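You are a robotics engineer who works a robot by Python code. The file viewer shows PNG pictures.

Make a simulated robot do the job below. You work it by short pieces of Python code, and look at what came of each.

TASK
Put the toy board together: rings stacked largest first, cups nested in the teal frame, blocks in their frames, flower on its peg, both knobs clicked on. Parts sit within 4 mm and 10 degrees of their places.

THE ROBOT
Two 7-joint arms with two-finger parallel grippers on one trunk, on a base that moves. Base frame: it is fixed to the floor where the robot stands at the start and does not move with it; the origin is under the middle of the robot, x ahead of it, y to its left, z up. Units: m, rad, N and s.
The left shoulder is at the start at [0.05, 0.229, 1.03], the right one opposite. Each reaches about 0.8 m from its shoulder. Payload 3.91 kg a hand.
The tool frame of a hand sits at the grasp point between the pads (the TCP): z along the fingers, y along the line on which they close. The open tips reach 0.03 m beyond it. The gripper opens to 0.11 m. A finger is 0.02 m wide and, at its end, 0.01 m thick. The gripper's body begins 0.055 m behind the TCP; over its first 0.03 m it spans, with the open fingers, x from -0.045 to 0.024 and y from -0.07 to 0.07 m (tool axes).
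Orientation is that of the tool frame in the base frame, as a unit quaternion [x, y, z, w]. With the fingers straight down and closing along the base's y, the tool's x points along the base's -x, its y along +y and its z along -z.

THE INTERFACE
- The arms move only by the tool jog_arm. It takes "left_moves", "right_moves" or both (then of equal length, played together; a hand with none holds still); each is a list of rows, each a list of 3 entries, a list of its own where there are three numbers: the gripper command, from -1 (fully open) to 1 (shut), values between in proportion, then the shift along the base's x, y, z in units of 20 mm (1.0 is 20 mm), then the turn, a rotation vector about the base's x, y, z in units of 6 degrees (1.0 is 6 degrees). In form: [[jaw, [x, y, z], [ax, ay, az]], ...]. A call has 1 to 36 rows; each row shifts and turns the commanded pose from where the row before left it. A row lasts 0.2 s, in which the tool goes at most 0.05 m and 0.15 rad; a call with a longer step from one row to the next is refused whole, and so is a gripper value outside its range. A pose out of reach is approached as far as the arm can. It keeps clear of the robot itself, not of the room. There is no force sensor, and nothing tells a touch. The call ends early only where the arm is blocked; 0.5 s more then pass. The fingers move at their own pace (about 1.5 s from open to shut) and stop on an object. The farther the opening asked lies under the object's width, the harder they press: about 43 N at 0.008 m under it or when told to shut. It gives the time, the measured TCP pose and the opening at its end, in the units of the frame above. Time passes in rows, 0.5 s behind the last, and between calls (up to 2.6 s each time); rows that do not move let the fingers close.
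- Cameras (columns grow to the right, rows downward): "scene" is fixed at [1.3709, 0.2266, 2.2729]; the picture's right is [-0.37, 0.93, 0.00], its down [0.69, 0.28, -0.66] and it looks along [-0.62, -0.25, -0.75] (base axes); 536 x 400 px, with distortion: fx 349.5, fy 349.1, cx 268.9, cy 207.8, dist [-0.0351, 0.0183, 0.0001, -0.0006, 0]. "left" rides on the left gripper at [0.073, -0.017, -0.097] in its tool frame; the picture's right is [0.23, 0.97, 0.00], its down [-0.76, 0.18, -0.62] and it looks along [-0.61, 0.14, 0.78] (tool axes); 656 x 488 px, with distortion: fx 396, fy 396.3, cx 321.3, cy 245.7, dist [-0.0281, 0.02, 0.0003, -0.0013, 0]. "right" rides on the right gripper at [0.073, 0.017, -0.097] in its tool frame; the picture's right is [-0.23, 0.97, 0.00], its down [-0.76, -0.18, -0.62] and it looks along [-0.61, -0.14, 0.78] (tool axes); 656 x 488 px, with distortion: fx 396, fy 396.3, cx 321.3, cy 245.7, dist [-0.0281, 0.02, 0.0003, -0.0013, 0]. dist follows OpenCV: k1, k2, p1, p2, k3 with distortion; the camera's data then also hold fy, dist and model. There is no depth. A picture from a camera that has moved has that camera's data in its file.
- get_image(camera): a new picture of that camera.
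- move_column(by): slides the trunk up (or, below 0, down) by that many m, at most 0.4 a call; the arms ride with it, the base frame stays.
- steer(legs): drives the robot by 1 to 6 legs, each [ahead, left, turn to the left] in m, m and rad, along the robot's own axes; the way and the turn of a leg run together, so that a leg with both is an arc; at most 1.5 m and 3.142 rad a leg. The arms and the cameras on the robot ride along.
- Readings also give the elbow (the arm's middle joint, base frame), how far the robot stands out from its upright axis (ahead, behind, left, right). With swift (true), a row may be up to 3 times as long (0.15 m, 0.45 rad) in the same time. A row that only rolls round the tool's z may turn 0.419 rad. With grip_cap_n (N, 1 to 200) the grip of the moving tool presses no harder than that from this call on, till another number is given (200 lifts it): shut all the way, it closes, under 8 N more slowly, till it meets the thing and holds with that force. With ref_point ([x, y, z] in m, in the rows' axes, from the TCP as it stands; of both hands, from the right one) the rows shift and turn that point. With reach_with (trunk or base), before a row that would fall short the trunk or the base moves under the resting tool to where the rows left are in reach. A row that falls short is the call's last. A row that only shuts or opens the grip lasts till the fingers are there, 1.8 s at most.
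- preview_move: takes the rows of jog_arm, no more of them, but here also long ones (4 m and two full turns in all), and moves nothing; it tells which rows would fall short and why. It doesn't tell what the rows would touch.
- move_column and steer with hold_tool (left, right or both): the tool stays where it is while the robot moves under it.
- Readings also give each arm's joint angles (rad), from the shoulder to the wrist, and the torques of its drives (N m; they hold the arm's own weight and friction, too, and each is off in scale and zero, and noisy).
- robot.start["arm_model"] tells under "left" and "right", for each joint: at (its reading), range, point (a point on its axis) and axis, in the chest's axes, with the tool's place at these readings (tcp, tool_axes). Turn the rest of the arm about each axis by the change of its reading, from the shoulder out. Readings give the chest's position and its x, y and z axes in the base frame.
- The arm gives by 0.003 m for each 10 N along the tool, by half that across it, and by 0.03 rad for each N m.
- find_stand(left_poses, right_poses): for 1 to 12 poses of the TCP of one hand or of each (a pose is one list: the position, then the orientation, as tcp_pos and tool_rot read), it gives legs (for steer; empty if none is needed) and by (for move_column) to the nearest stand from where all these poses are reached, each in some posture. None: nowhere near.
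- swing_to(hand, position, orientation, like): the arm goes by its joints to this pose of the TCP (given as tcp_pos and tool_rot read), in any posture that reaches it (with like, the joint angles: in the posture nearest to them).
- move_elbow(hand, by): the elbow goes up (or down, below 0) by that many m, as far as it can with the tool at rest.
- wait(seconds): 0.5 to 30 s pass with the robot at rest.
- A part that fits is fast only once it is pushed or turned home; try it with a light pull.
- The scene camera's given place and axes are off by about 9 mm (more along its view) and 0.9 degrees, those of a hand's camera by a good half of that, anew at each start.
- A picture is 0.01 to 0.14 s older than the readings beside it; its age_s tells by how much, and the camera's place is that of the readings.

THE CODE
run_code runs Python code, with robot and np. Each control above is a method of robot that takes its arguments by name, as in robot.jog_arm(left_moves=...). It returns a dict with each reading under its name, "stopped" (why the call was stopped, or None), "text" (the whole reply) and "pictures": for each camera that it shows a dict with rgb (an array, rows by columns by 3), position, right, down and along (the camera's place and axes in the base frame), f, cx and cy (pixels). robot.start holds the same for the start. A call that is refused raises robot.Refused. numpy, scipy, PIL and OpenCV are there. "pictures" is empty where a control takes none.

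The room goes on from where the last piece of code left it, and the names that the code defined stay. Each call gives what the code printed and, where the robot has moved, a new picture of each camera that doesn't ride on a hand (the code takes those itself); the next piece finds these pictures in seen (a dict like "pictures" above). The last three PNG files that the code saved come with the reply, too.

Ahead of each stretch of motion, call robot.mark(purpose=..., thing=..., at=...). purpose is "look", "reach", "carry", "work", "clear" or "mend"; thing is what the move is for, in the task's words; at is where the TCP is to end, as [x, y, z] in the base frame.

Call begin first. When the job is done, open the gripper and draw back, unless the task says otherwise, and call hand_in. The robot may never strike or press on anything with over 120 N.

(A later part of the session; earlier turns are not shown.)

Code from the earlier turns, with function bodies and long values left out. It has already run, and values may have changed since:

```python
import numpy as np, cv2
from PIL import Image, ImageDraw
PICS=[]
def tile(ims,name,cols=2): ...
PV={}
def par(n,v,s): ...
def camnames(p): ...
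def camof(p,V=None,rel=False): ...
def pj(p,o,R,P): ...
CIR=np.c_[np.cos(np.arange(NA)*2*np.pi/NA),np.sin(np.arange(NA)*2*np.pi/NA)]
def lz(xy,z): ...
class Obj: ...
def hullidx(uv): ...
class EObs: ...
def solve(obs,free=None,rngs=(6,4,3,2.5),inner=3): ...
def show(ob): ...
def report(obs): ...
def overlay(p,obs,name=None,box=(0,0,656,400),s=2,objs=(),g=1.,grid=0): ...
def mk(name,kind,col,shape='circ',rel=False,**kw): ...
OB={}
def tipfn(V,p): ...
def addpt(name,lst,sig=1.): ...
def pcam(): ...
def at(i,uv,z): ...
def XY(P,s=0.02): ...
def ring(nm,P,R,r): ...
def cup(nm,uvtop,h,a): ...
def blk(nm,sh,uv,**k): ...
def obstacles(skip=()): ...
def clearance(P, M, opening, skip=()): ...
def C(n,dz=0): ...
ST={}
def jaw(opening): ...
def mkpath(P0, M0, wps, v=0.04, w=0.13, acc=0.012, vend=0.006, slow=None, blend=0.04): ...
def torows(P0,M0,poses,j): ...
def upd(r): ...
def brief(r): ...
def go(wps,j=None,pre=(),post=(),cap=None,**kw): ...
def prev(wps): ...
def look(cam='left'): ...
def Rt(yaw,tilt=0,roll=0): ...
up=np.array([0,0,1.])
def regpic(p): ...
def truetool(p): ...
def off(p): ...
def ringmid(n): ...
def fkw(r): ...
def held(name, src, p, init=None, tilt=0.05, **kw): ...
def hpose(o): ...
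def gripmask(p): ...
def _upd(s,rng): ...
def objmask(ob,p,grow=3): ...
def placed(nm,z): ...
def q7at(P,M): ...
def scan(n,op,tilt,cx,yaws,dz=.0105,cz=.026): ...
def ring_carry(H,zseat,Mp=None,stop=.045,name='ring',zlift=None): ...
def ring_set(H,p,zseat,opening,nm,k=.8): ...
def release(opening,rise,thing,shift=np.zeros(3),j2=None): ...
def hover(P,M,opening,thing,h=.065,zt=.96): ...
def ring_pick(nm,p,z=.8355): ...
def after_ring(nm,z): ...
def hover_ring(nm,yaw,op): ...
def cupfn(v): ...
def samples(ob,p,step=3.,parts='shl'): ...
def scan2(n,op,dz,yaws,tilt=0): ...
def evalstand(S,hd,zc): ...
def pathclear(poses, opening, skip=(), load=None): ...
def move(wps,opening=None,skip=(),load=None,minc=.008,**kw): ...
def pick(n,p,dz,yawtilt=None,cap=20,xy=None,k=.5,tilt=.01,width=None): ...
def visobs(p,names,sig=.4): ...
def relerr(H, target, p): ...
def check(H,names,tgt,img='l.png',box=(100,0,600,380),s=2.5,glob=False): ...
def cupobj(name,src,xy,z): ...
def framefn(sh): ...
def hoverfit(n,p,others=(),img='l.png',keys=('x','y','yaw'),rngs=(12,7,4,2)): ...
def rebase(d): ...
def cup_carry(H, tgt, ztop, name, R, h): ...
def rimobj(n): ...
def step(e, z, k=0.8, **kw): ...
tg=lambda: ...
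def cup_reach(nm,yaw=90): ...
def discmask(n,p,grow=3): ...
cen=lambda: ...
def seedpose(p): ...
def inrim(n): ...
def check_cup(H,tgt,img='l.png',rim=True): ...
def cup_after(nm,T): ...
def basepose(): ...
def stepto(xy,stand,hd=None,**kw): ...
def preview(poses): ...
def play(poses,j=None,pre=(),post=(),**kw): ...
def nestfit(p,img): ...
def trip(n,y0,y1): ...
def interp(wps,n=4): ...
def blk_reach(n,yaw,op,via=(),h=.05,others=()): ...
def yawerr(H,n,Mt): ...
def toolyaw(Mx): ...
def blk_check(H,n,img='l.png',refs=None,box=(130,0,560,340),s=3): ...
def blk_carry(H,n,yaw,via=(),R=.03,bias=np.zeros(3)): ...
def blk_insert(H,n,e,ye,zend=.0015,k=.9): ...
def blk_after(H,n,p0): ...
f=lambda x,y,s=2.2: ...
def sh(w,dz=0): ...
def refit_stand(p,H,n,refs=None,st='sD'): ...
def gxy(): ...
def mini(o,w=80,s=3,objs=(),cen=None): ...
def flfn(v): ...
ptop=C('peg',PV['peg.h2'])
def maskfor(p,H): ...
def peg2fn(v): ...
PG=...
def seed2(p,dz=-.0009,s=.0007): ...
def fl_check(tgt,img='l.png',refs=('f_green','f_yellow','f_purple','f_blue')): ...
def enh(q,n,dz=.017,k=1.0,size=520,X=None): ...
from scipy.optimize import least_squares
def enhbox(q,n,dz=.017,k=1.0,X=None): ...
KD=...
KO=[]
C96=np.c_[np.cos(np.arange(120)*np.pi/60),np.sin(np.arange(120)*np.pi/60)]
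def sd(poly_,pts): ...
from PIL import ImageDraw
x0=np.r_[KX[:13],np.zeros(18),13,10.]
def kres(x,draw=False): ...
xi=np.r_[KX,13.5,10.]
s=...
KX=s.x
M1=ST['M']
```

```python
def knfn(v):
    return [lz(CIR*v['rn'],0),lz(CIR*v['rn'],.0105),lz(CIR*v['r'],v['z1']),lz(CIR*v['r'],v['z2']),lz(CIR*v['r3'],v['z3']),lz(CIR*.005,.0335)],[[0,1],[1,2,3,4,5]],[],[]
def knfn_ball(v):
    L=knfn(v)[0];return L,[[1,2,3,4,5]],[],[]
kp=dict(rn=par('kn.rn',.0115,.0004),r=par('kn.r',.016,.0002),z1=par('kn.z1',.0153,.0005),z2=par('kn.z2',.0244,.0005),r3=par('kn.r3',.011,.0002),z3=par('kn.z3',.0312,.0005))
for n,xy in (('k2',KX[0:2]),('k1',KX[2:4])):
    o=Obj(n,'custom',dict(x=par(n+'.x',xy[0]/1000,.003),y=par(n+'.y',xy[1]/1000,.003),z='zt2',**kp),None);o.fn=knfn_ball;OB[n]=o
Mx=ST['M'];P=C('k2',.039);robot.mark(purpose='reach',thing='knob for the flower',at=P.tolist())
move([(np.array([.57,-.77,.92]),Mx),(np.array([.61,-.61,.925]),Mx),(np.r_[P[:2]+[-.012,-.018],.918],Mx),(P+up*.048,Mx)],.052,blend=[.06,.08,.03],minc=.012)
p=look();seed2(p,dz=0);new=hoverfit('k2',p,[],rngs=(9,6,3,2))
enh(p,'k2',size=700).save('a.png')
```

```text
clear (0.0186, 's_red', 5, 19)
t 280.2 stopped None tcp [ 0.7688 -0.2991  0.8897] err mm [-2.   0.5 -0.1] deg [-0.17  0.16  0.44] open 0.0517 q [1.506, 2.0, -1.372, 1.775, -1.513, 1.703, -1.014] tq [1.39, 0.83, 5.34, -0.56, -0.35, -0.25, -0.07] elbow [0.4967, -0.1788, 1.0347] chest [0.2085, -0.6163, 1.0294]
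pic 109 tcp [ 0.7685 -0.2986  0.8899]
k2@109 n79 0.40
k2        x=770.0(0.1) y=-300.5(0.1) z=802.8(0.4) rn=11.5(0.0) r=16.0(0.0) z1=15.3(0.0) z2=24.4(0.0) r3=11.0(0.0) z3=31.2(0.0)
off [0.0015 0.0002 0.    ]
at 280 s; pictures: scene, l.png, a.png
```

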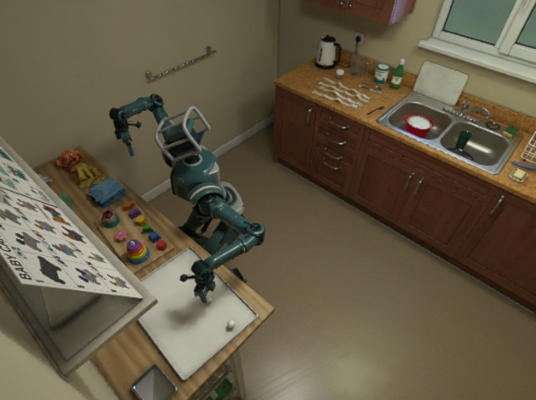

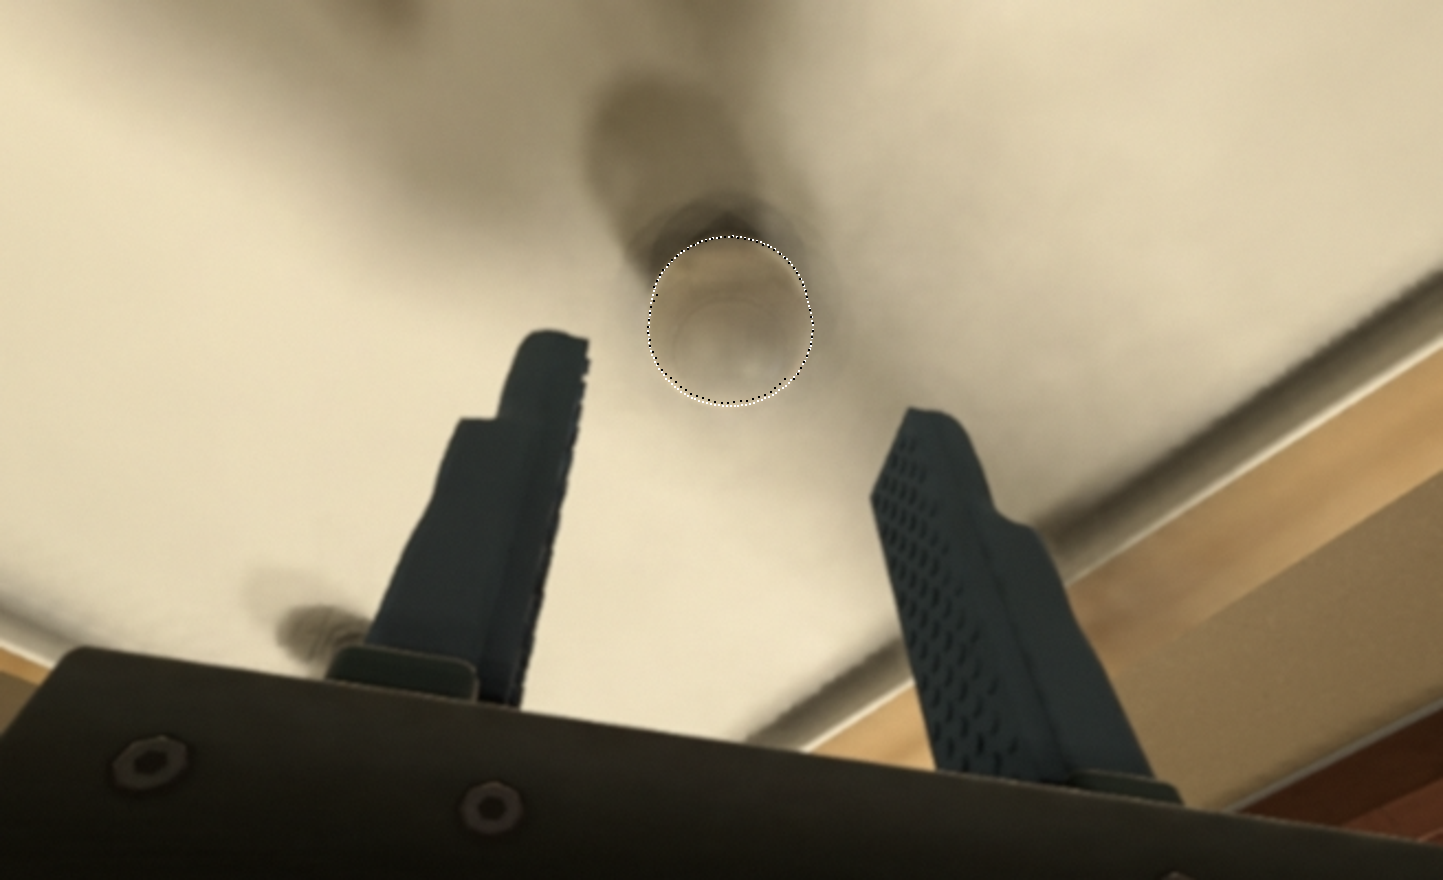

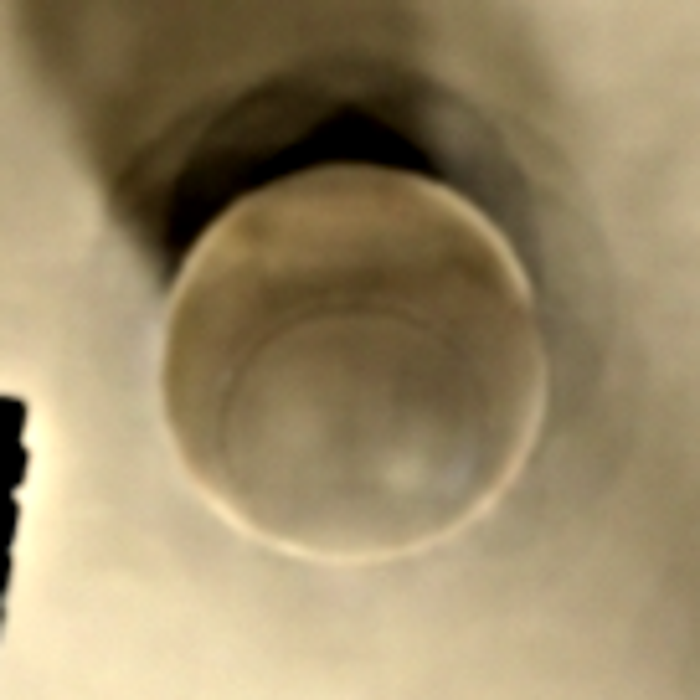

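```python
ph=p
H=pick('k2',p,.0085,width=.032,tilt=.004,cap=40,k=.8);HK2=H;pg=PICS[-1];print(hpose(H)[0],pg['meas'][0],pg['tp'][0])
```

```text
clear (0.085, 'rim', 4, 5)
t 282.3 stopped None tcp [ 0.7707 -0.3013  0.841 ] err mm [-0.5 -1.   0.3] deg [-0.16 -0.01  0.44] open 0.0303 q [1.464, 2.0, -1.503, 1.784, -1.532, 1.534, -1.012] tq [2.07, 1.67, 5.13, -1.4, -0.26, -0.2, -0.06] elbow [0.4984, -0.1799, 1.0429] chest [0.2085, -0.6164, 1.0294]
pic 110 tcp [ 0.771 -0.301  0.841]
hk2       x=1.8(0.3) y=0.4(0.2) z=-37.9(0.4) rn=11.5(0.0) r=16.0(0.0) z1=15.3(0.0) z2=24.4(0.0) r3=11.0(0.0) z3=31.2(0.0) rx=-0.1(0.2) ry=-0.1(0.2) yaw=-94.4(0.0)
hk2@110 n54 0.14
[-0.0018  0.0004  0.0379] [ 0.7707 -0.3013  0.841 ] [ 0.771 -0.301  0.841]
at 282 s; pictures: scene, r.png
```

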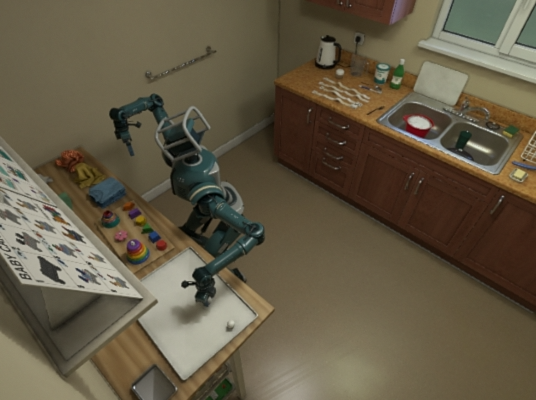

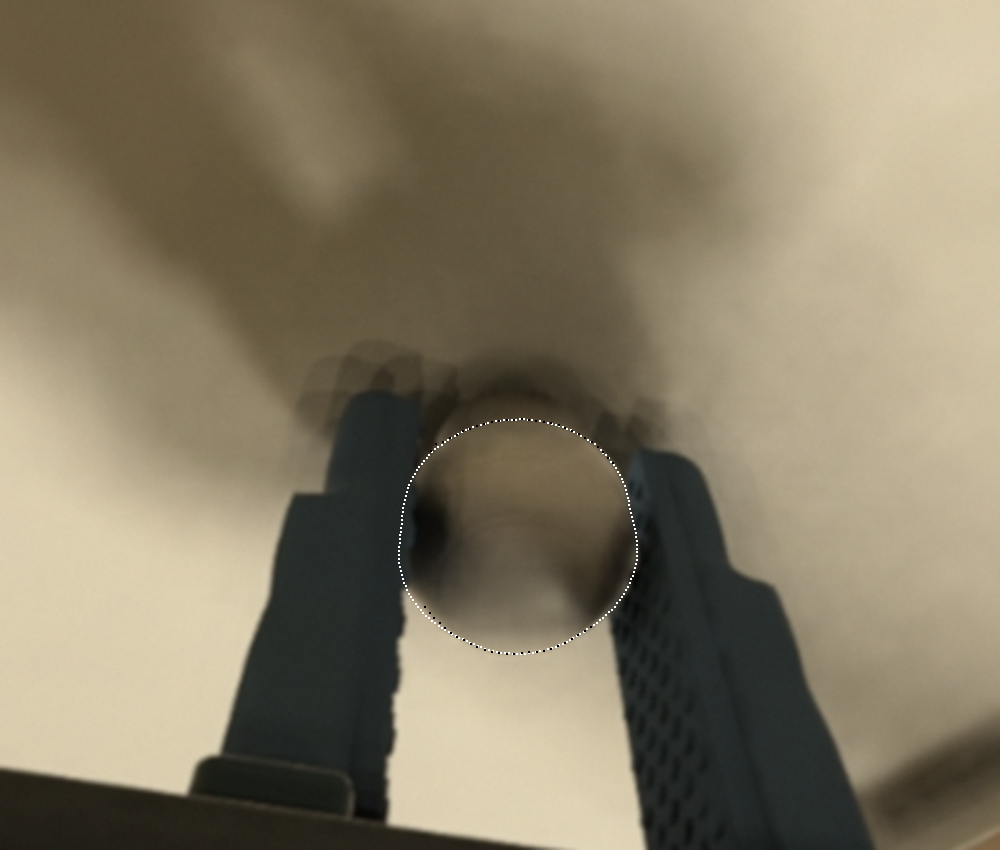

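```python
b,Rb=hpose(H);M1=ST['M'];b0=np.array([-.001,0,b[2]]);Pc=ptop-M1@b0+[.0003,.0017,0]
robot.mark(purpose='carry',thing='knob for the flower',at=(Pc-up*.011).tolist())
move([(np.r_[ST['P'][:2],.915],M1),(np.array([.61,-.61,.925]),M1),(np.array([.575,-.77,.922]),M1),(Pc+up*.028,M1),(Pc+up*.008,M1)],load=(.016,b[2]-.035,b[2]),blend=[.04,.08,.06,.015],slow=(.02,.01),minc=.006)
def kn_check(H,tgt,refs,img='l.png',dz=-.001,sig={},box=(200,40,470,290),s=4.5,objs=(),freez=True,rngs=(6,4,2)):
    p=look();seed2(p,dz=dz);ho=[EObs(H,p,.5)];solve(ho,free=lambda m:m.startswith(H.name+'.'),rngs=(4,3,2),inner=2)
    full=Obj('tmp','custom',H.names,None,'circ',True);full.fn=knfn;maskfor(p,full)
    new=[EObs(OB[n],p,sig.get(n,.5),**({'parts':'s'} if n=='p_flower' or OB[n].kind=='ring' else {})) for n in refs]
    solve(new,free=lambda m:m.startswith('p%d_'%p['id']),rngs=rngs);report(ho+new)
    e=relerr(H,tgt,p);print('dpose',(np.array([PV[m] for m in camnames(p)[6:12]])*1000).round(1),'rel',(e*1000).round(1),'off',(off(p)*1000).round(1),'inhand',(hpose(H)[0]*1000).round(2))
    overlay(p,new+ho,img,box=box,s=s,objs=[full]+list(objs));p['obs']=new;p['ho']=ho;return p,e
p,e=kn_check(H,ptop,['p_flower','f_green','f_yellow','f_purple'],objs=[OB['peg']])
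im=np.clip((p['rgb'].astype(float)/255)**.7*330,0,255).astype(np.uint8)
Image.fromarray(im).crop((265,110,405,275)).resize((980,1155),Image.BICUBIC).save('a.png')
```

```text
clear (0.008, 'peg', 21, 22)
t 287.3 stopped None tcp [ 0.6147 -0.8869  0.896 ] err mm [-2.2  2.6  0.1] deg [-0.16 -0.01  0.44] open 0.0303 q [1.613, 0.349, -1.45, 1.504, -1.541, 1.707, 0.365] tq [15.56, 1.15, 4.93, -0.76, -0.24, -0.24, -0.07] elbow [0.6798, -0.598, 1.045] chest [0.2079, -0.6165, 1.0299]
pic 111 tcp [ 0.6146 -0.8875  0.8971]
hk2@111 n53 0.25 | p_flower@111 n105 0.25 | f_green@111 n0 0.00 | f_yellow@111 n43 0.81 | f_purple@111 n57 0.73
dpose [-0.1  0.3 -2.6  0.2 -1.   1.5] rel [-1.7  3.6  7. ] off [ 1.9 -1.3  1.4] inhand [-1.66  0.12 37.45]
at 287 s; pictures: scene, l.png, a.png
```

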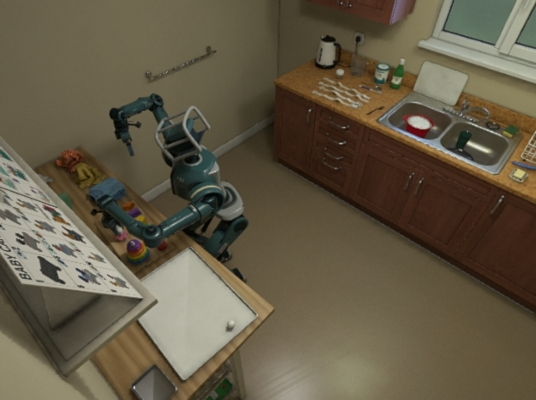

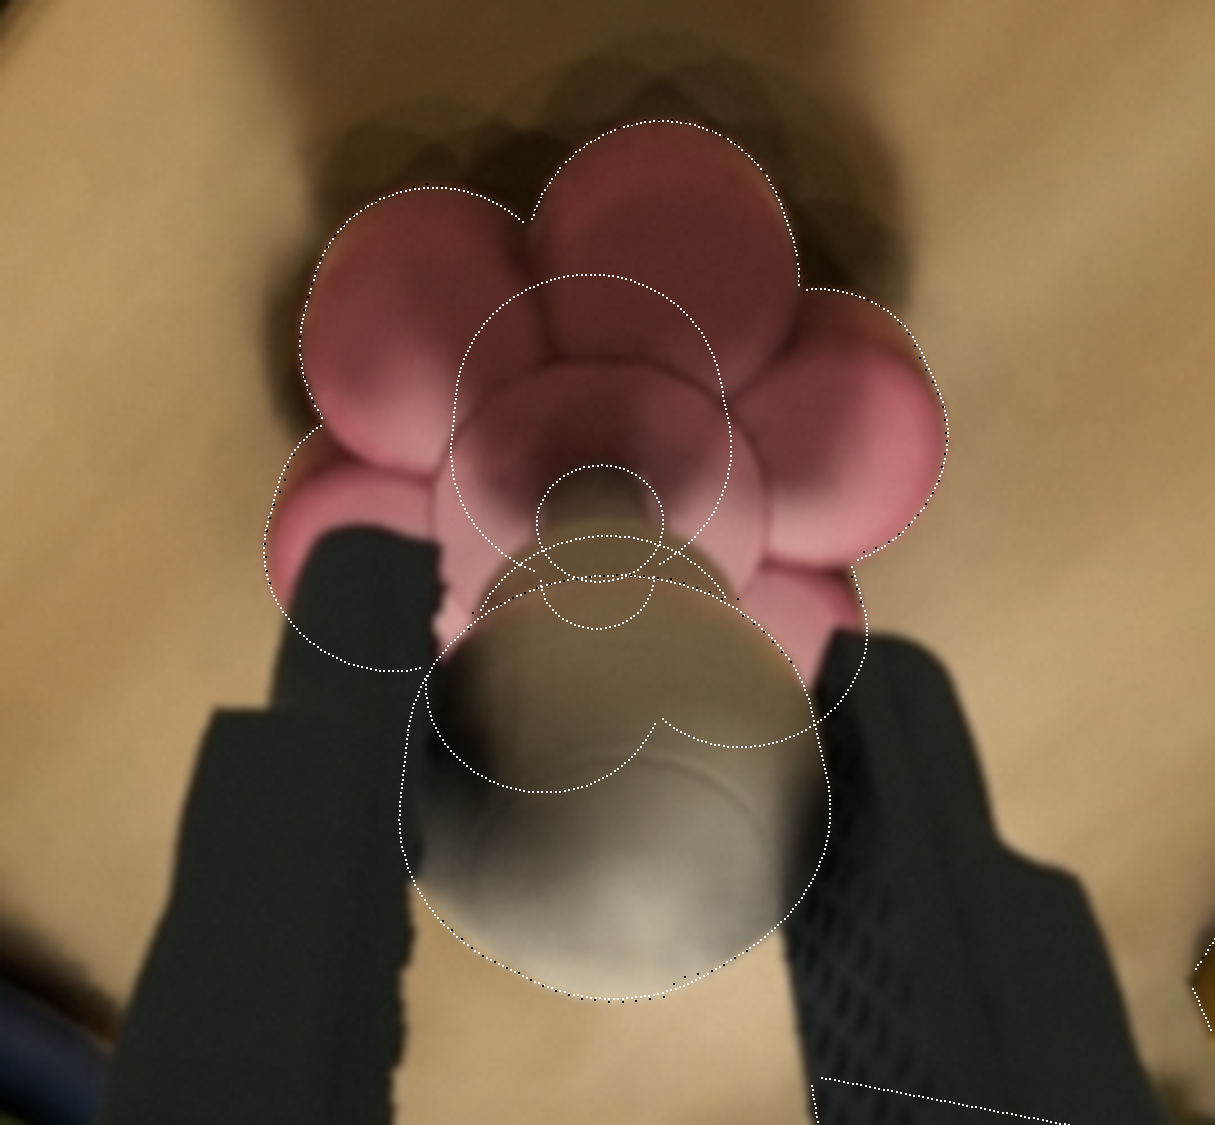

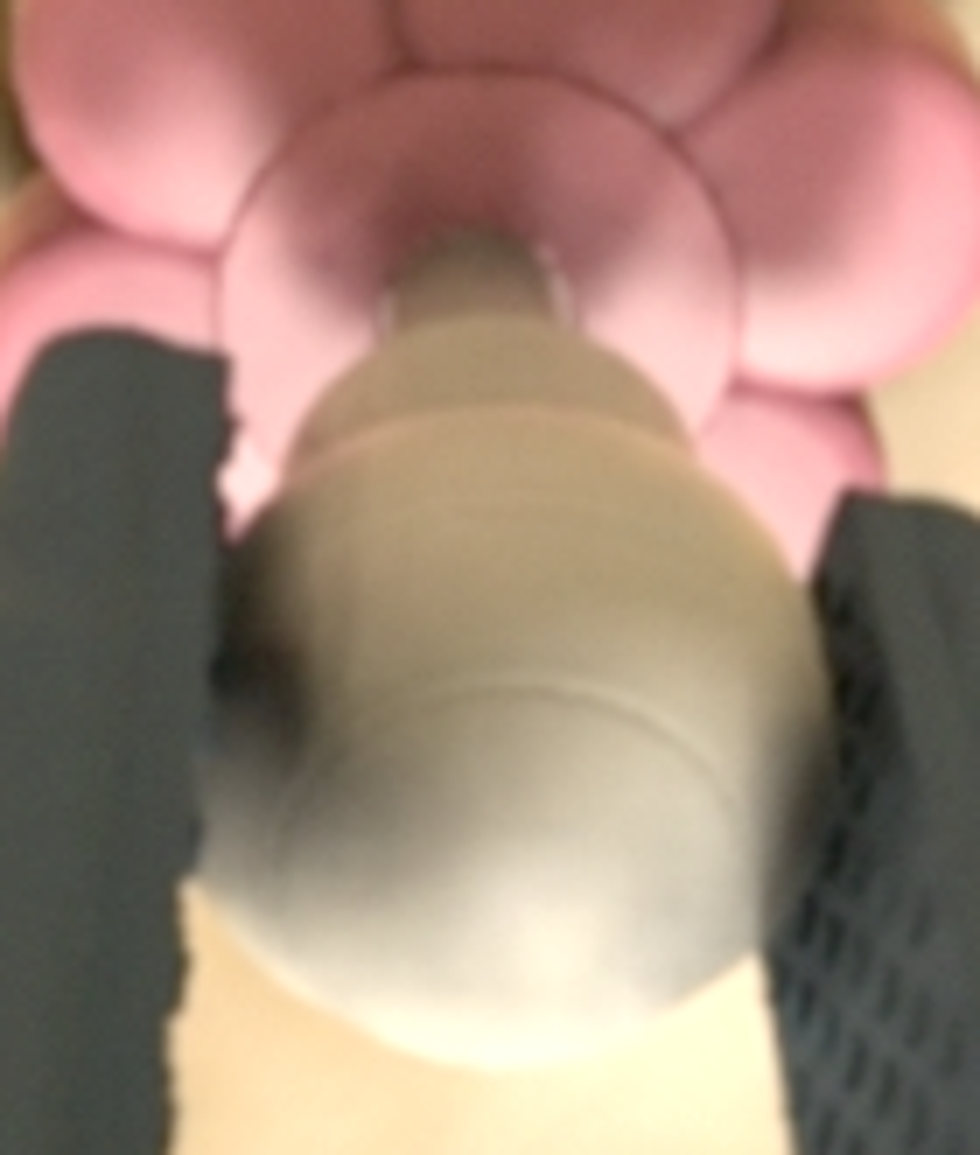

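```python
def ecrop(q,box,s,k=1.5,g=.7):
    a=q['rgb'].astype(float);a=255*(a/255)**g;a=cv2.GaussianBlur(a,(0,0),.7);a=a+k*(a-cv2.GaussianBlur(a,(0,0),5));a=a[box[1]:box[3],box[0]:box[2]]
    lo,hi=np.percentile(a,(1,99));return Image.fromarray(np.clip((a-lo)/(hi-lo)*255,0,255).astype(np.uint8)).resize(((box[2]-box[0])*s,(box[3]-box[1])*s),Image.BICUBIC)
bx=(280,140,395,275)
tile([ecrop(PICS[110],bx,7),ecrop(PICS[111],bx,7)],'a.png',2)
tile([ecrop(PICS[93],(0,140,115,275),7),ecrop(PICS[92],(35,75,150,210),7)],'b.png',2)
tile([ecrop(PICS[80],(45,230,135,315),9),ecrop(PICS[50],(240,190,330,275),9)],'c.png',2)
```

```text
at 287 s; pictures: a.png, b.png, c.png
```

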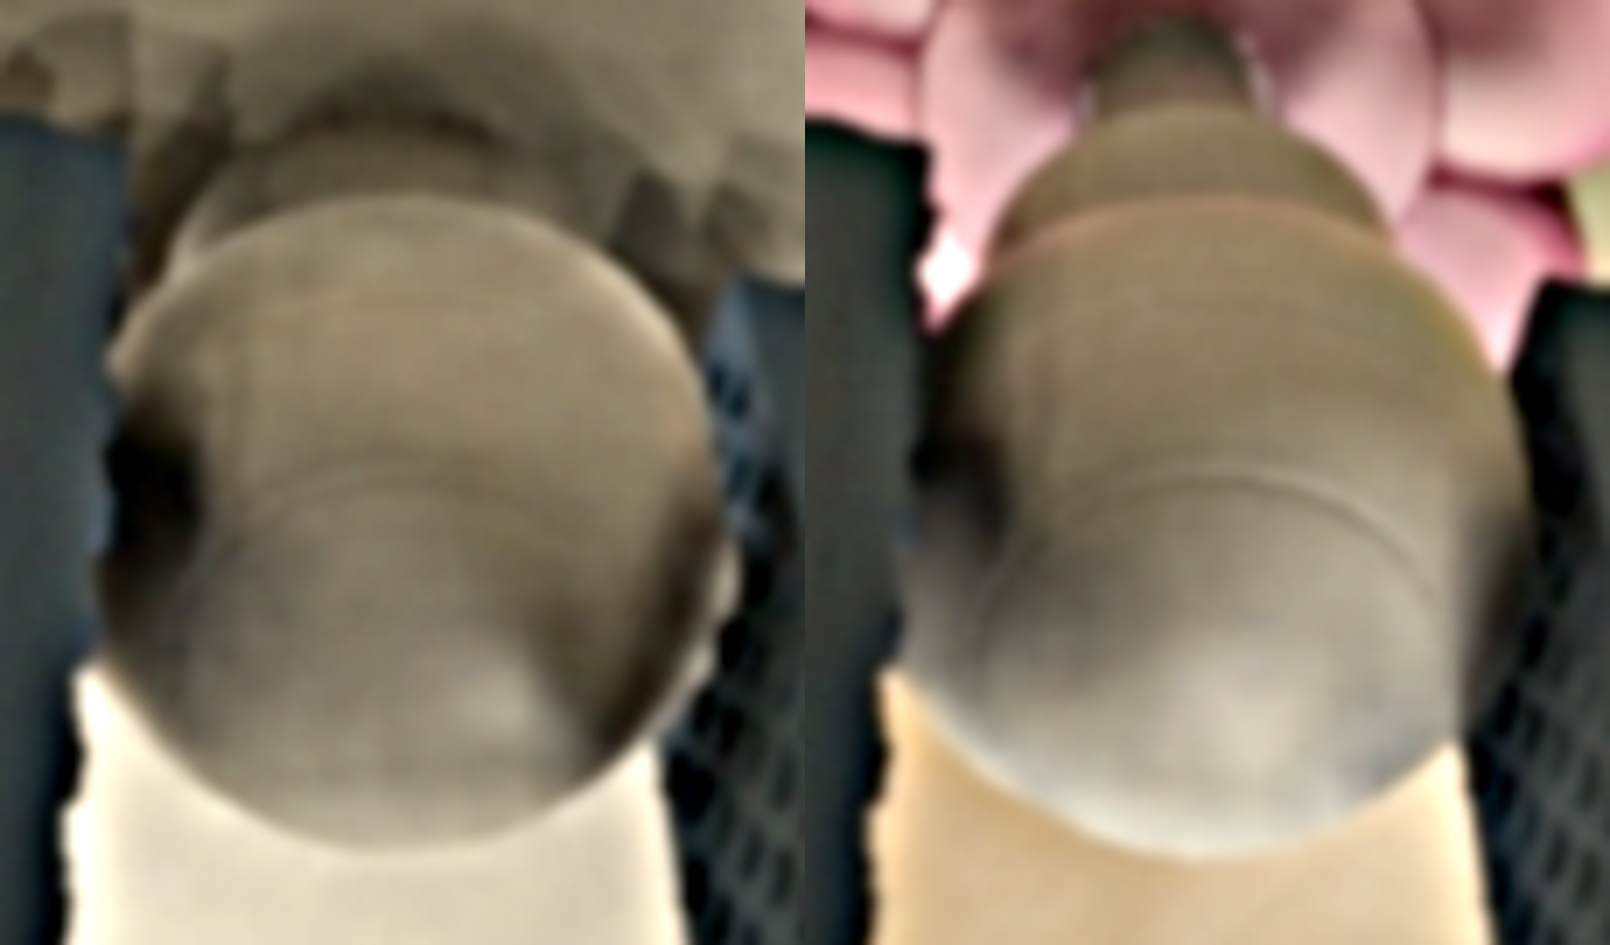

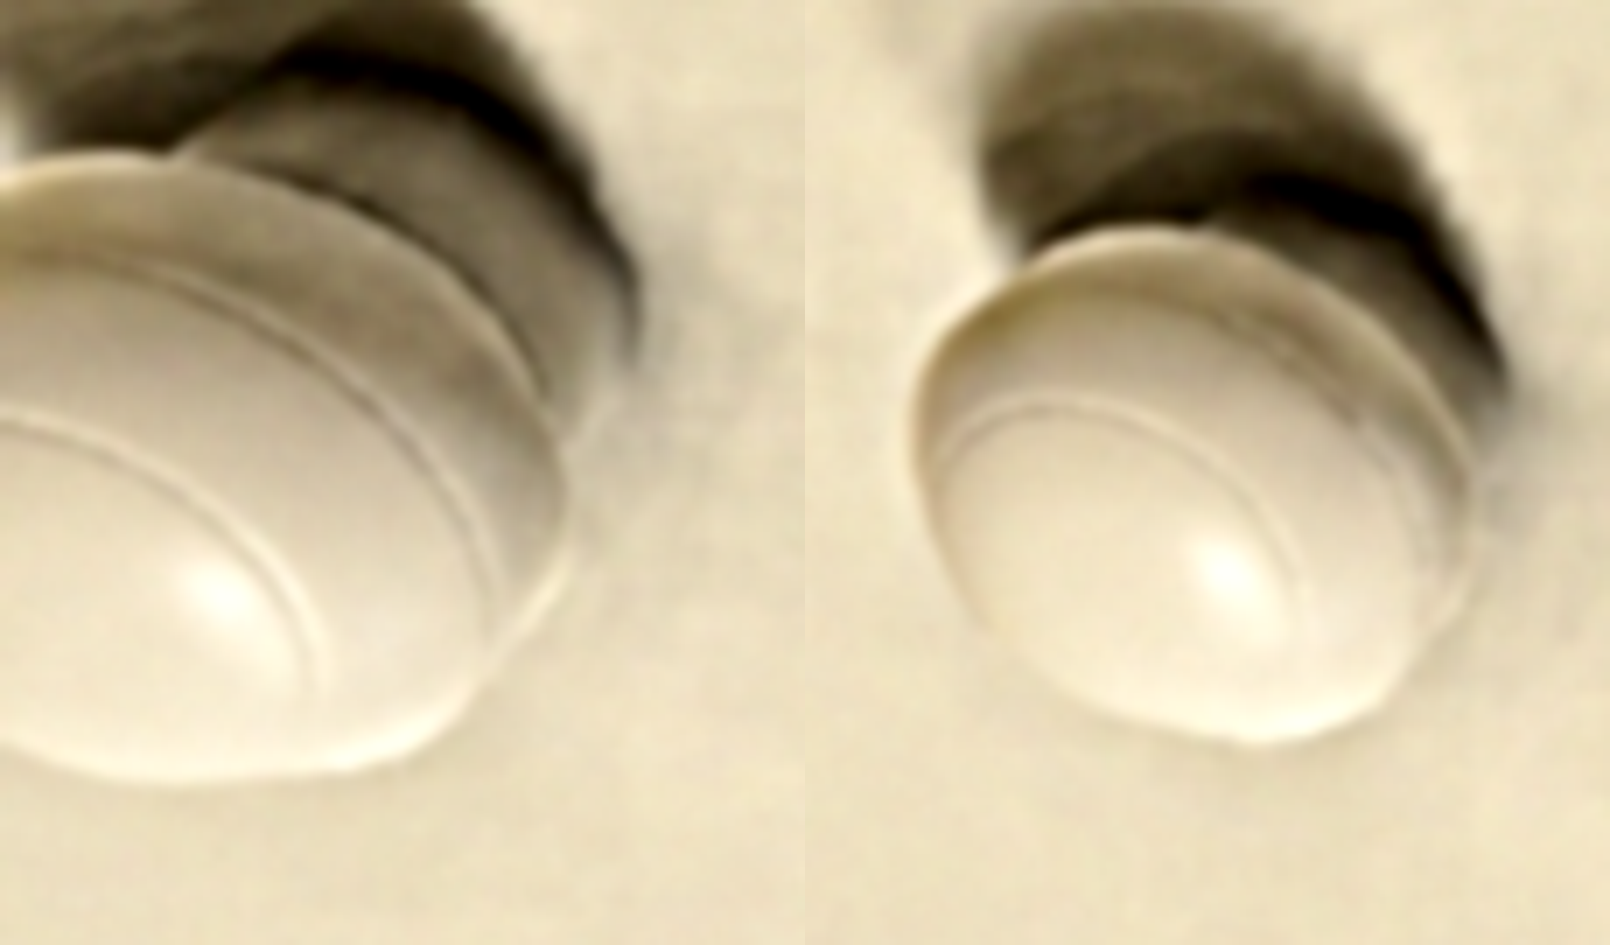

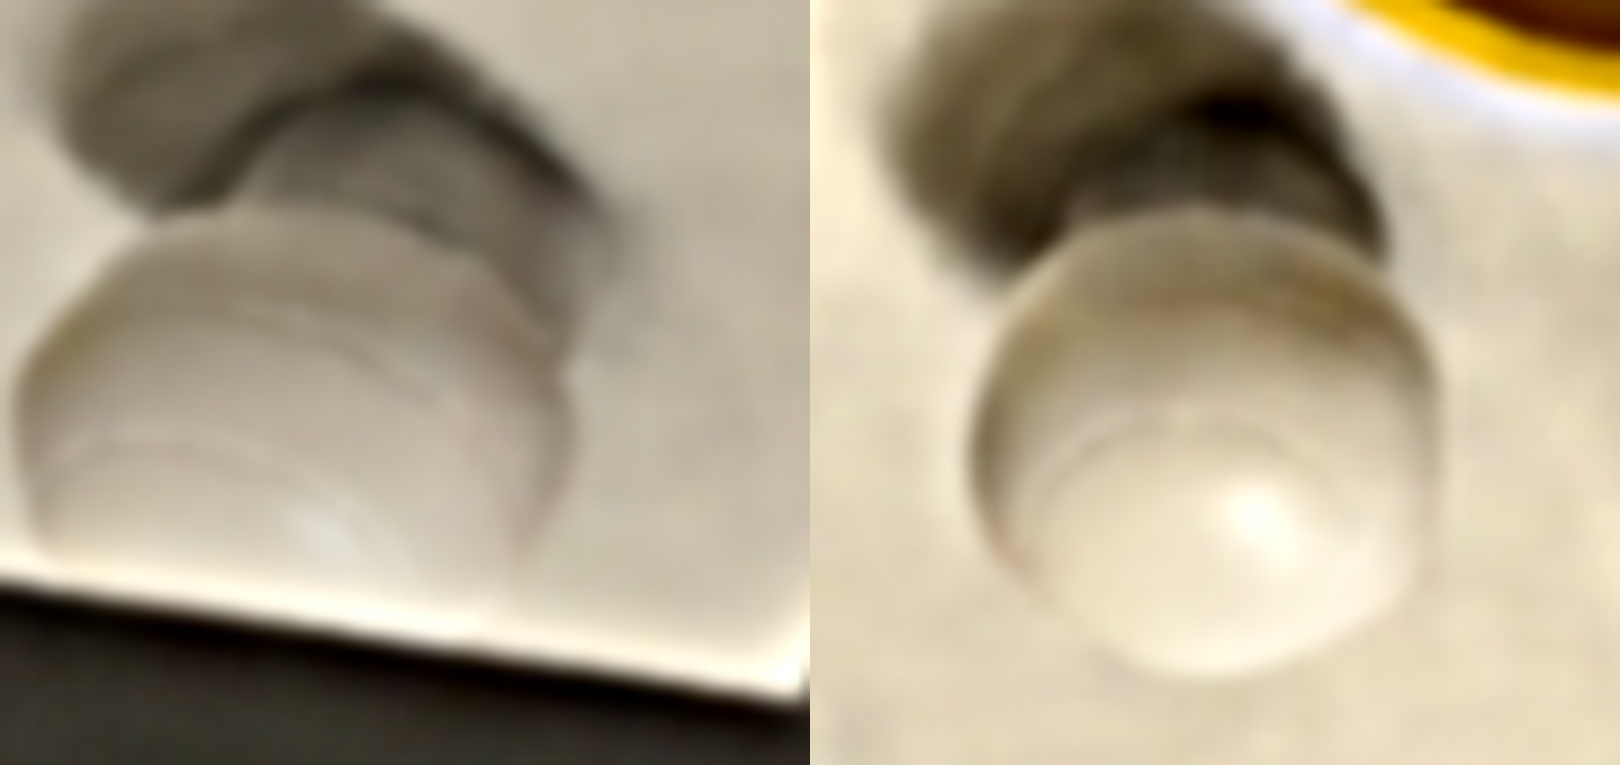

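```python
cv=lambda a:(np.array(a,float)-[805,0])/7+[280-.5,140-.5]
D111=dict(base=cv([(990,245),(1015,205),(1050,160),(1090,128),(1130,110),(1185,103),(1240,110),(1290,132),(1340,175),(1380,220)]),
 sil=cv([(935,335),(980,280),(1040,240),(1110,207),(1210,194),(1300,207),(1380,240),(1440,290),(1495,365),(1525,460),(1535,540),(905,685),(960,745),(1030,797),(1110,838),(1200,857),(1290,843),(1380,800),(1445,748)]),
 eq=cv([(1130,302),(1210,297),(1300,310)]),upr=cv([(985,630),(1020,560),(1080,512),(1150,485),(1225,478),(1300,490),(1370,527),(1425,585)]))
oh,Rh=camof(PICS[111],None,True);print(oh)
u,v,w=enhbox(PICS[109],'k2');d109={k:np.array(a)*2*w/700+[u-w-.5,v-w-.5] for k,a in dict(sil=[(162,370),(175,290),(215,220),(270,180),(350,162),(430,178),(495,230),(535,305),(548,380),(530,455),(490,512),(430,550),(350,565),(280,553),(215,510),(175,445)],upr=[(222,420),(245,355),(300,320),(355,312),(420,328),(470,370)]).items()}
KO2=[(n,i,{k:a for k,a in d.items() if k!='base'},camof(PICS[i],None,False),bx) for n,i,d,_,bx in KO]+[('k2',109,d109,camof(PICS[109],None,False),(u,v,w))]
T110,M110=truetool(PICS[110]);F110=M110@np.diag([-1,1,-1.])
x0=np.r_[770.8,-300,835.6,-155, 11.5,16,17,16,26,11,33,5,36, 11,11, 0,0,-38., np.zeros(3*len(KO2)+3)]
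def kres2(x,draw=False):
    rn,r1,z1,r2,z2,r3,z3,r4,z4,r0,z0=x[4:15]/1000;out=[]
    def res(q,o,R,c,d):
        ring=lambda r,z:pj(q,o,R,lz(C96*r,z)+c)
        g=dict(base=ring(rn,0),eq=ring(r2,z2),upr=ring(r3,z3));al=np.vstack([ring(r0,z0),ring(r1,z1),g['eq'],g['upr'],ring(r4,z4)]);g['sil']=al[hullidx(al)]
        return np.concatenate([sd(g[kk],pts)/.6 for kk,pts in d.items()])
    for k,(n,i,d,(o,R),bx) in enumerate(KO2):
        out+=list(res(PICS[i],o,R,np.r_[(x[0:2] if n=='k2' else x[2:4])/1000,PV['zt2']]+x[18+3*k:21+3*k]/1000,d))
    rh=res(PICS[111],oh,Rh,x[15:18]/1000,D111);out+=list(rh)
    if draw: print(rh.round(1))
    c=F110.T@(np.r_[x[0:2]/1000,PV['zt2']]+x[-3:]/1000-T110)*1000
    return np.r_[out,x[18:]/.8,(x[4:15]-x0[4:15])/4,(c[0]-x[15])/.3,(c[2]-x[17])/.1,x[16]/.3]
s=least_squares(kres2,x0,x_scale=1,loss='soft_l1',jac=lambda x:np.array([(kres2(x+np.eye(len(x))[i]*.03)-kres2(x-np.eye(len(x))[i]*.03))/.06 for i in range(len(x))]).T)
print(s.x[:18].round(2),s.x[18:].round(1));print(np.sqrt(np.diag(np.linalg.inv(s.jac.T@s.jac)))[:18].round(2),np.sqrt((s.fun**2).mean()));kres2(s.x,True);KX2=s.x
```

```text
[ 0.6426 -0.9579  0.9919]
[ 770.72 -298.98  835.47 -154.29  274.68   16.     15.08   16.09   24.     10.97   30.91    4.92   35.91   10.5     8.87  239.69   -0.18 -543.12] [   2.1    0.3    0.4    0.2   -0.1   -1.     0.5   -0.2    0.5   -1.7   -0.2   -0.3   -0.2    0.6    0.2    0.2   -0.6   -0.2   -0.7   -1.1    0.6   -0.1
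  236.4 -505.3]
[  0.64   1.09   0.61   0.97  69.58   0.16   1.23   0.13   1.14   0.11   1.1    3.17   2.96   2.37   2.57  22.93   0.37 136.83] 51.5048823673335
[  8.2   3.4  -2.4  -6.2  -7.8  -7.2  -4.6   0.2   8.6  16.4 -78.6 -78.2 -76.3 -75.5 -73.1 -71.3 -70.  -68.  -66.5 -64.7 -65.5 -81.5 -78.1 -75.4 -74.7 -74.
 -71.3 -68.3 -67.1 -54.5 -50.5 -49.1 -60.1 -47.9 -33.6 -19.9 -10.3 -14.6 -27.9 -42.6]
at 287 s; pictures: none, as the robot has not moved
```

```python
def handcam(q):
    T,Mt=truetool(q);F=Mt@np.diag([-1,1,-1.]);o,R=camof(q,None,False);return F.T@(o-T),F.T@R
oh,Rh=handcam(PICS[111]);print(oh)
s=least_squares(kres2,x0,x_scale=1,loss='soft_l1',jac=lambda x:np.array([(kres2(x+np.eye(len(x))[i]*.03)-kres2(x-np.eye(len(x))[i]*.03))/.06 for i in range(len(x))]).T)
print(s.x[:18].round(2),s.x[18:].round(1));print(np.sqrt(np.diag(np.linalg.inv(s.jac.T@s.jac)))[:18].round(2),np.sqrt((s.fun**2).mean()));kres2(s.x,True);KX2=s.x
```

```text
[-0.0727 -0.0224  0.0946]
[ 769.93 -302.07  835.92 -156.16   11.12   15.58   18.68   15.65   27.53   10.68   34.36    5.     36.      8.96   11.45    0.4     0.02  -38.85] [ 0.7 -0.2  0.  -0.4  0.1 -0.5 -0.2 -0.1 -0.1 -0.7 -0.2 -0.   0.4 -0.2  0.3 -0.4  0.2 -0.4  0.8  0.1  1.2 -0.   0.3 -0.7]
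[0.5  0.54 0.68 0.68 0.24 0.1  0.55 0.07 0.48 0.07 0.46 4.   4.   2.4  2.47 0.35 0.12 0.5 ] 1.019550331665465
[-0.7  0.9  0.3 -0.7 -1.2 -0.8 -0.2  0.9  2.2  0.1  1.1  0.1  0.1 -1.2 -1.3 -0.9 -0.6  0.5  0.2 -0.6  1.   0.5  1.8  0.9 -0.  -0.7 -0.4 -0.7  0.7 -0.3  0.6
  1.5  1.2  0.2  0.  -0.1  0.1  0.2  0.8  0.6]
at 287 s; pictures: none, as the robot has not moved
```

```python
for k,v_ in dict(rn=.0112,r=.01562,z1=.0187,z2=.0275,r3=.0107,z3=.03436).items(): PV['kn.'+k]=v_
def knfn(v):
    return [lz(CIR*v['rn'],0),lz(CIR*v['rn'],.0135),lz(CIR*v['r'],v['z1']),lz(CIR*v['r'],v['z2']),lz(CIR*v['r3'],v['z3']),lz(CIR*.005,.0365)],[[0,1],[1,2,3,4,5]],[],[]
PV['k1.x'],PV['k1.y']=KX2[2:4]/1000
H.fn=knfn
for k,v_,s_ in (('x',.0004,.0005),('y',0,.0003),('z',-.0388,.0004),('rx',0,.003),('ry',0,.003)): par('hk2.'+k,v_,s_)
ho=[EObs(H,p,.5)];solve(ho,free=lambda m:m.startswith('hk2.'),rngs=(3,2,2));report(ho);show(H)
full=H;maskfor(p,H);seed2(p,dz=-.0012)
new=[EObs(OB['p_flower'],p,.4,parts='s')]+[EObs(OB[n],p,.7) for n in ('f_yellow','f_purple')]
solve(new,free=lambda m:m.startswith('p%d_'%p['id']),rngs=(4,3,2));report(new)
e=relerr(H,ptop,p);print('dpose',(np.array([PV[m] for m in camnames(p)[6:12]])*1000).round(1),'rel',(e*1000).round(1),'off',(off(p)*1000).round(1))
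overlay(p,new+ho,'l.png',box=(230,90,430,290),s=6,objs=[PG])
```

```text
hk2@111 n58 0.20
hk2       x=0.3(0.2) y=-0.1(0.1) z=-38.6(0.3) rn=11.2(0.0) r=15.6(0.0) z1=18.7(0.0) z2=27.5(0.0) r3=10.7(0.0) z3=34.4(0.0) rx=0.0(0.2) ry=0.0(0.2) yaw=-94.4(0.0)
p_flower@111 n106 0.15 | f_yellow@111 n47 0.82 | f_purple@111 n58 0.93
dpose [-0.1  0.3 -2.5  0.2 -0.7  0.9] rel [-1.4  2.3  6. ] off [ 1.9 -1.3  1.3]
at 287 s; pictures: l.png
```

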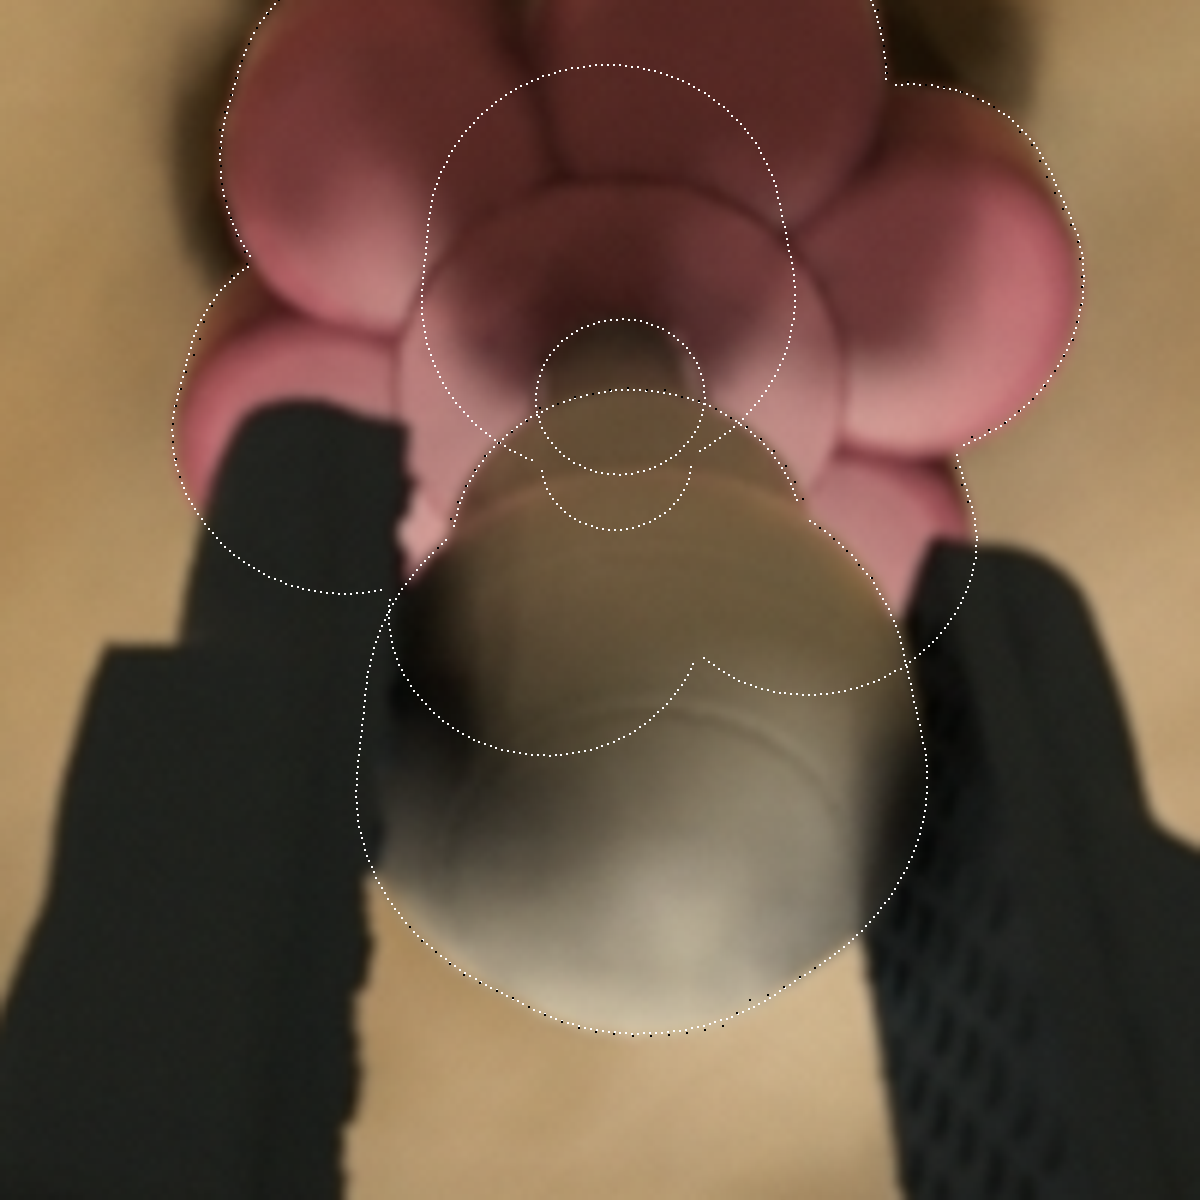

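```python
step(e,.0015,k=.6,v=.003,vend=.002)
def kn_check(H,tgt,refs,img='l.png',dz=-.0015,box=(230,90,430,290),s=6,objs=(),rngs=(5,3,2),fit=True):
    p=look();seed2(p,dz=dz);ho=[EObs(H,p,.5)]
    if fit: solve(ho,free=lambda m:m.startswith(H.name+'.'),rngs=(3,2),inner=2)
    else: ho[0].update(3)
    maskfor(p,H)
    new=[EObs(OB[n],p,sg,**({'parts':'s'} if n=='p_flower' or OB[n].kind=='ring' else {})) for n,sg in refs.items()]
    solve(new,free=lambda m:m.startswith('p%d_'%p['id']),rngs=rngs);report(ho+new)
    e=relerr(H,tgt,p);print('dpose',(np.array([PV[m] for m in camnames(p)[6:12]])*1000).round(1),'rel',(e*1000).round(1),'off',(off(p)*1000).round(1),'inhand',(hpose(H)[0]*1000).round(2))
    overlay(p,new+ho,img,box=box,s=s,objs=list(objs));p['obs']=new;p['ho']=ho;return p,e
RF=dict(p_flower=.4,f_yellow=.7,f_purple=.7)
p,e=kn_check(H,ptop,RF,objs=[PG])
```

```text
t 288.2 stopped None tcp [ 0.6146 -0.8903  0.8911] err mm [-3.1  0.5 -0.4] deg [-0.16 -0.01  0.44] open 0.0303 q [1.604, 0.346, -1.454, 1.497, -1.548, 1.698, 0.36] tq [16.36, 0.01, 4.93, -1.23, -0.19, -0.14, -0.06] elbow [0.6776, -0.5985, 1.0412] chest [0.2079, -0.6164, 1.0299]
pic 112 tcp [ 0.6158 -0.8905  0.8919]
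hk2@112 n58 0.25 | p_flower@112 n102 0.20 | f_yellow@112 n48 0.84 | f_purple@112 n55 0.75
dpose [-0.7  1.6 -2.   0.5 -0.4  0.5] rel [-0.8  0.5  1.3] off [ 2.1 -0.9  1.5] inhand [-0.33 -0.14 38.6 ]
at 288 s; pictures: scene, l.png
```

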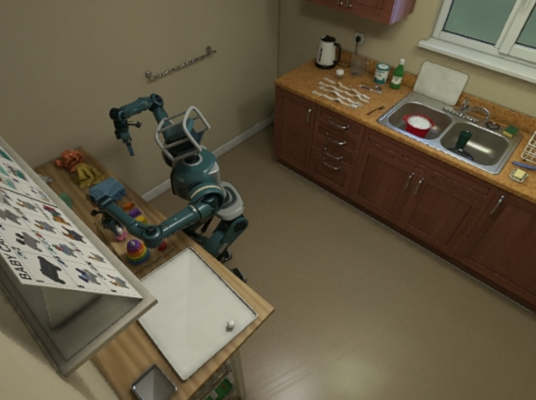

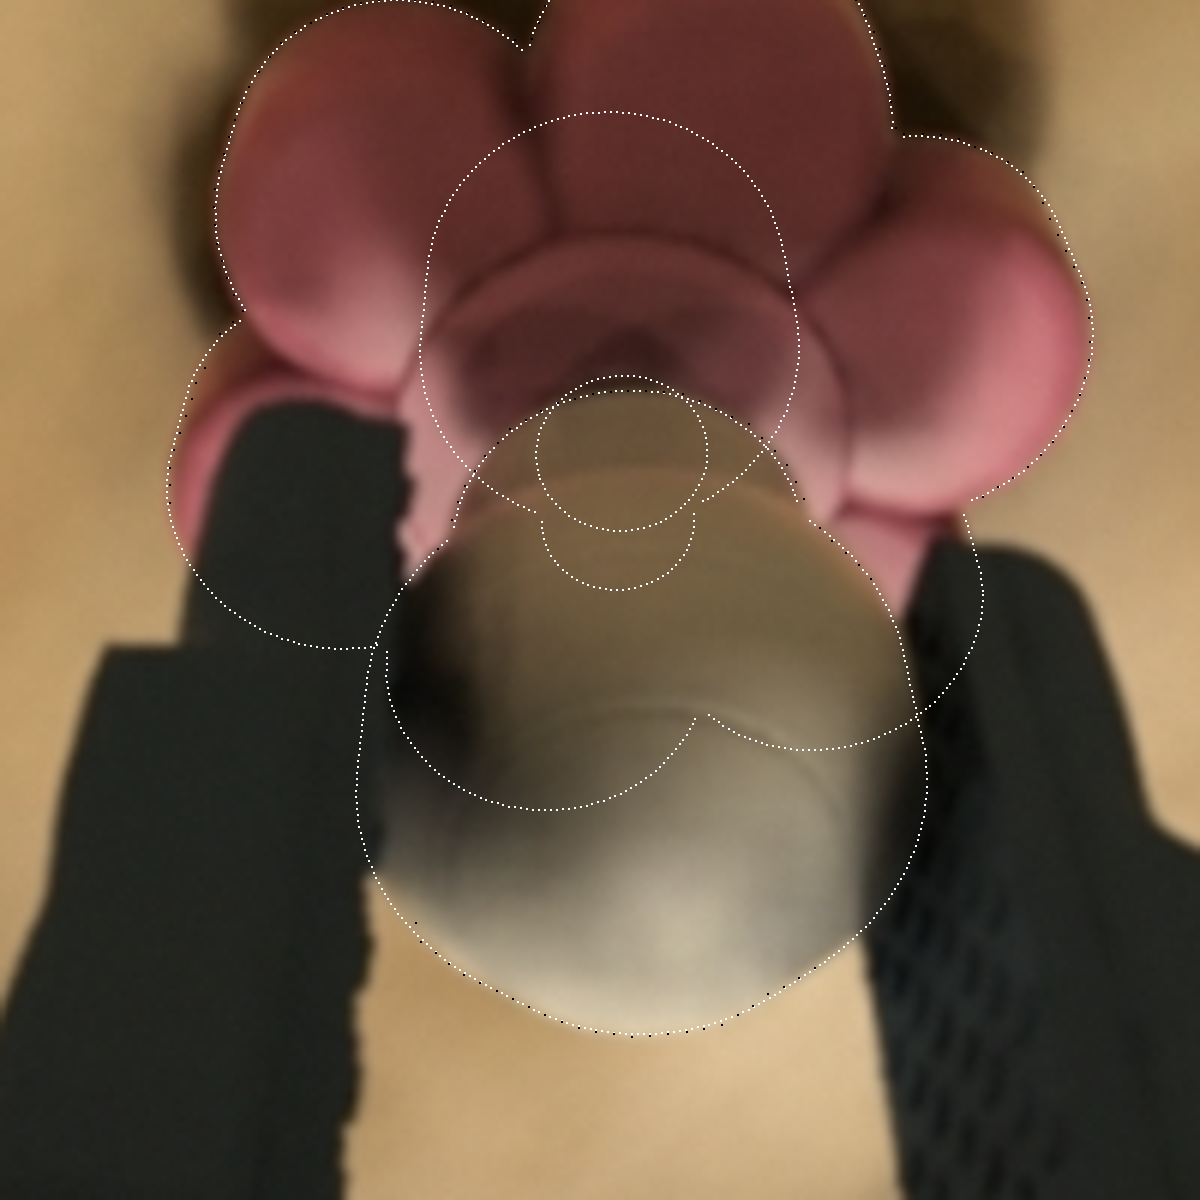

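```python
robot.mark(purpose='work',thing='knob for the flower',at=(ST['P']-up*.013).tolist())
step(e,-.006,k=.7,v=.003,vend=.002)
p,e=kn_check(H,ptop,RF,objs=[PG])
```

```text
t 289.1 stopped None tcp [ 0.615  -0.8911  0.8839] err mm [-3.3  0.1 -0.3] deg [-0.16 -0.01  0.44] open 0.0303 q [1.593, 0.344, -1.463, 1.494, -1.559, 1.688, 0.356] tq [15.27, 0.73, 5.16, -0.63, -0.27, -0.29, -0.1] elbow [0.679, -0.5996, 1.0404] chest [0.2079, -0.6165, 1.0299]
pic 113 tcp [ 0.616  -0.892   0.8831]
hk2@113 n57 0.33 | p_flower@113 n97 0.18 | f_yellow@113 n50 0.96 | f_purple@113 n48 1.20
dpose [-0.3  2.  -0.6  0.4 -0.5  0.7] rel [-0.1 -0.6 -6.1] off [ 2.1 -0.2  1.7] inhand [-0.28 -0.12 38.56]
at 289 s; pictures: scene, l.png
```

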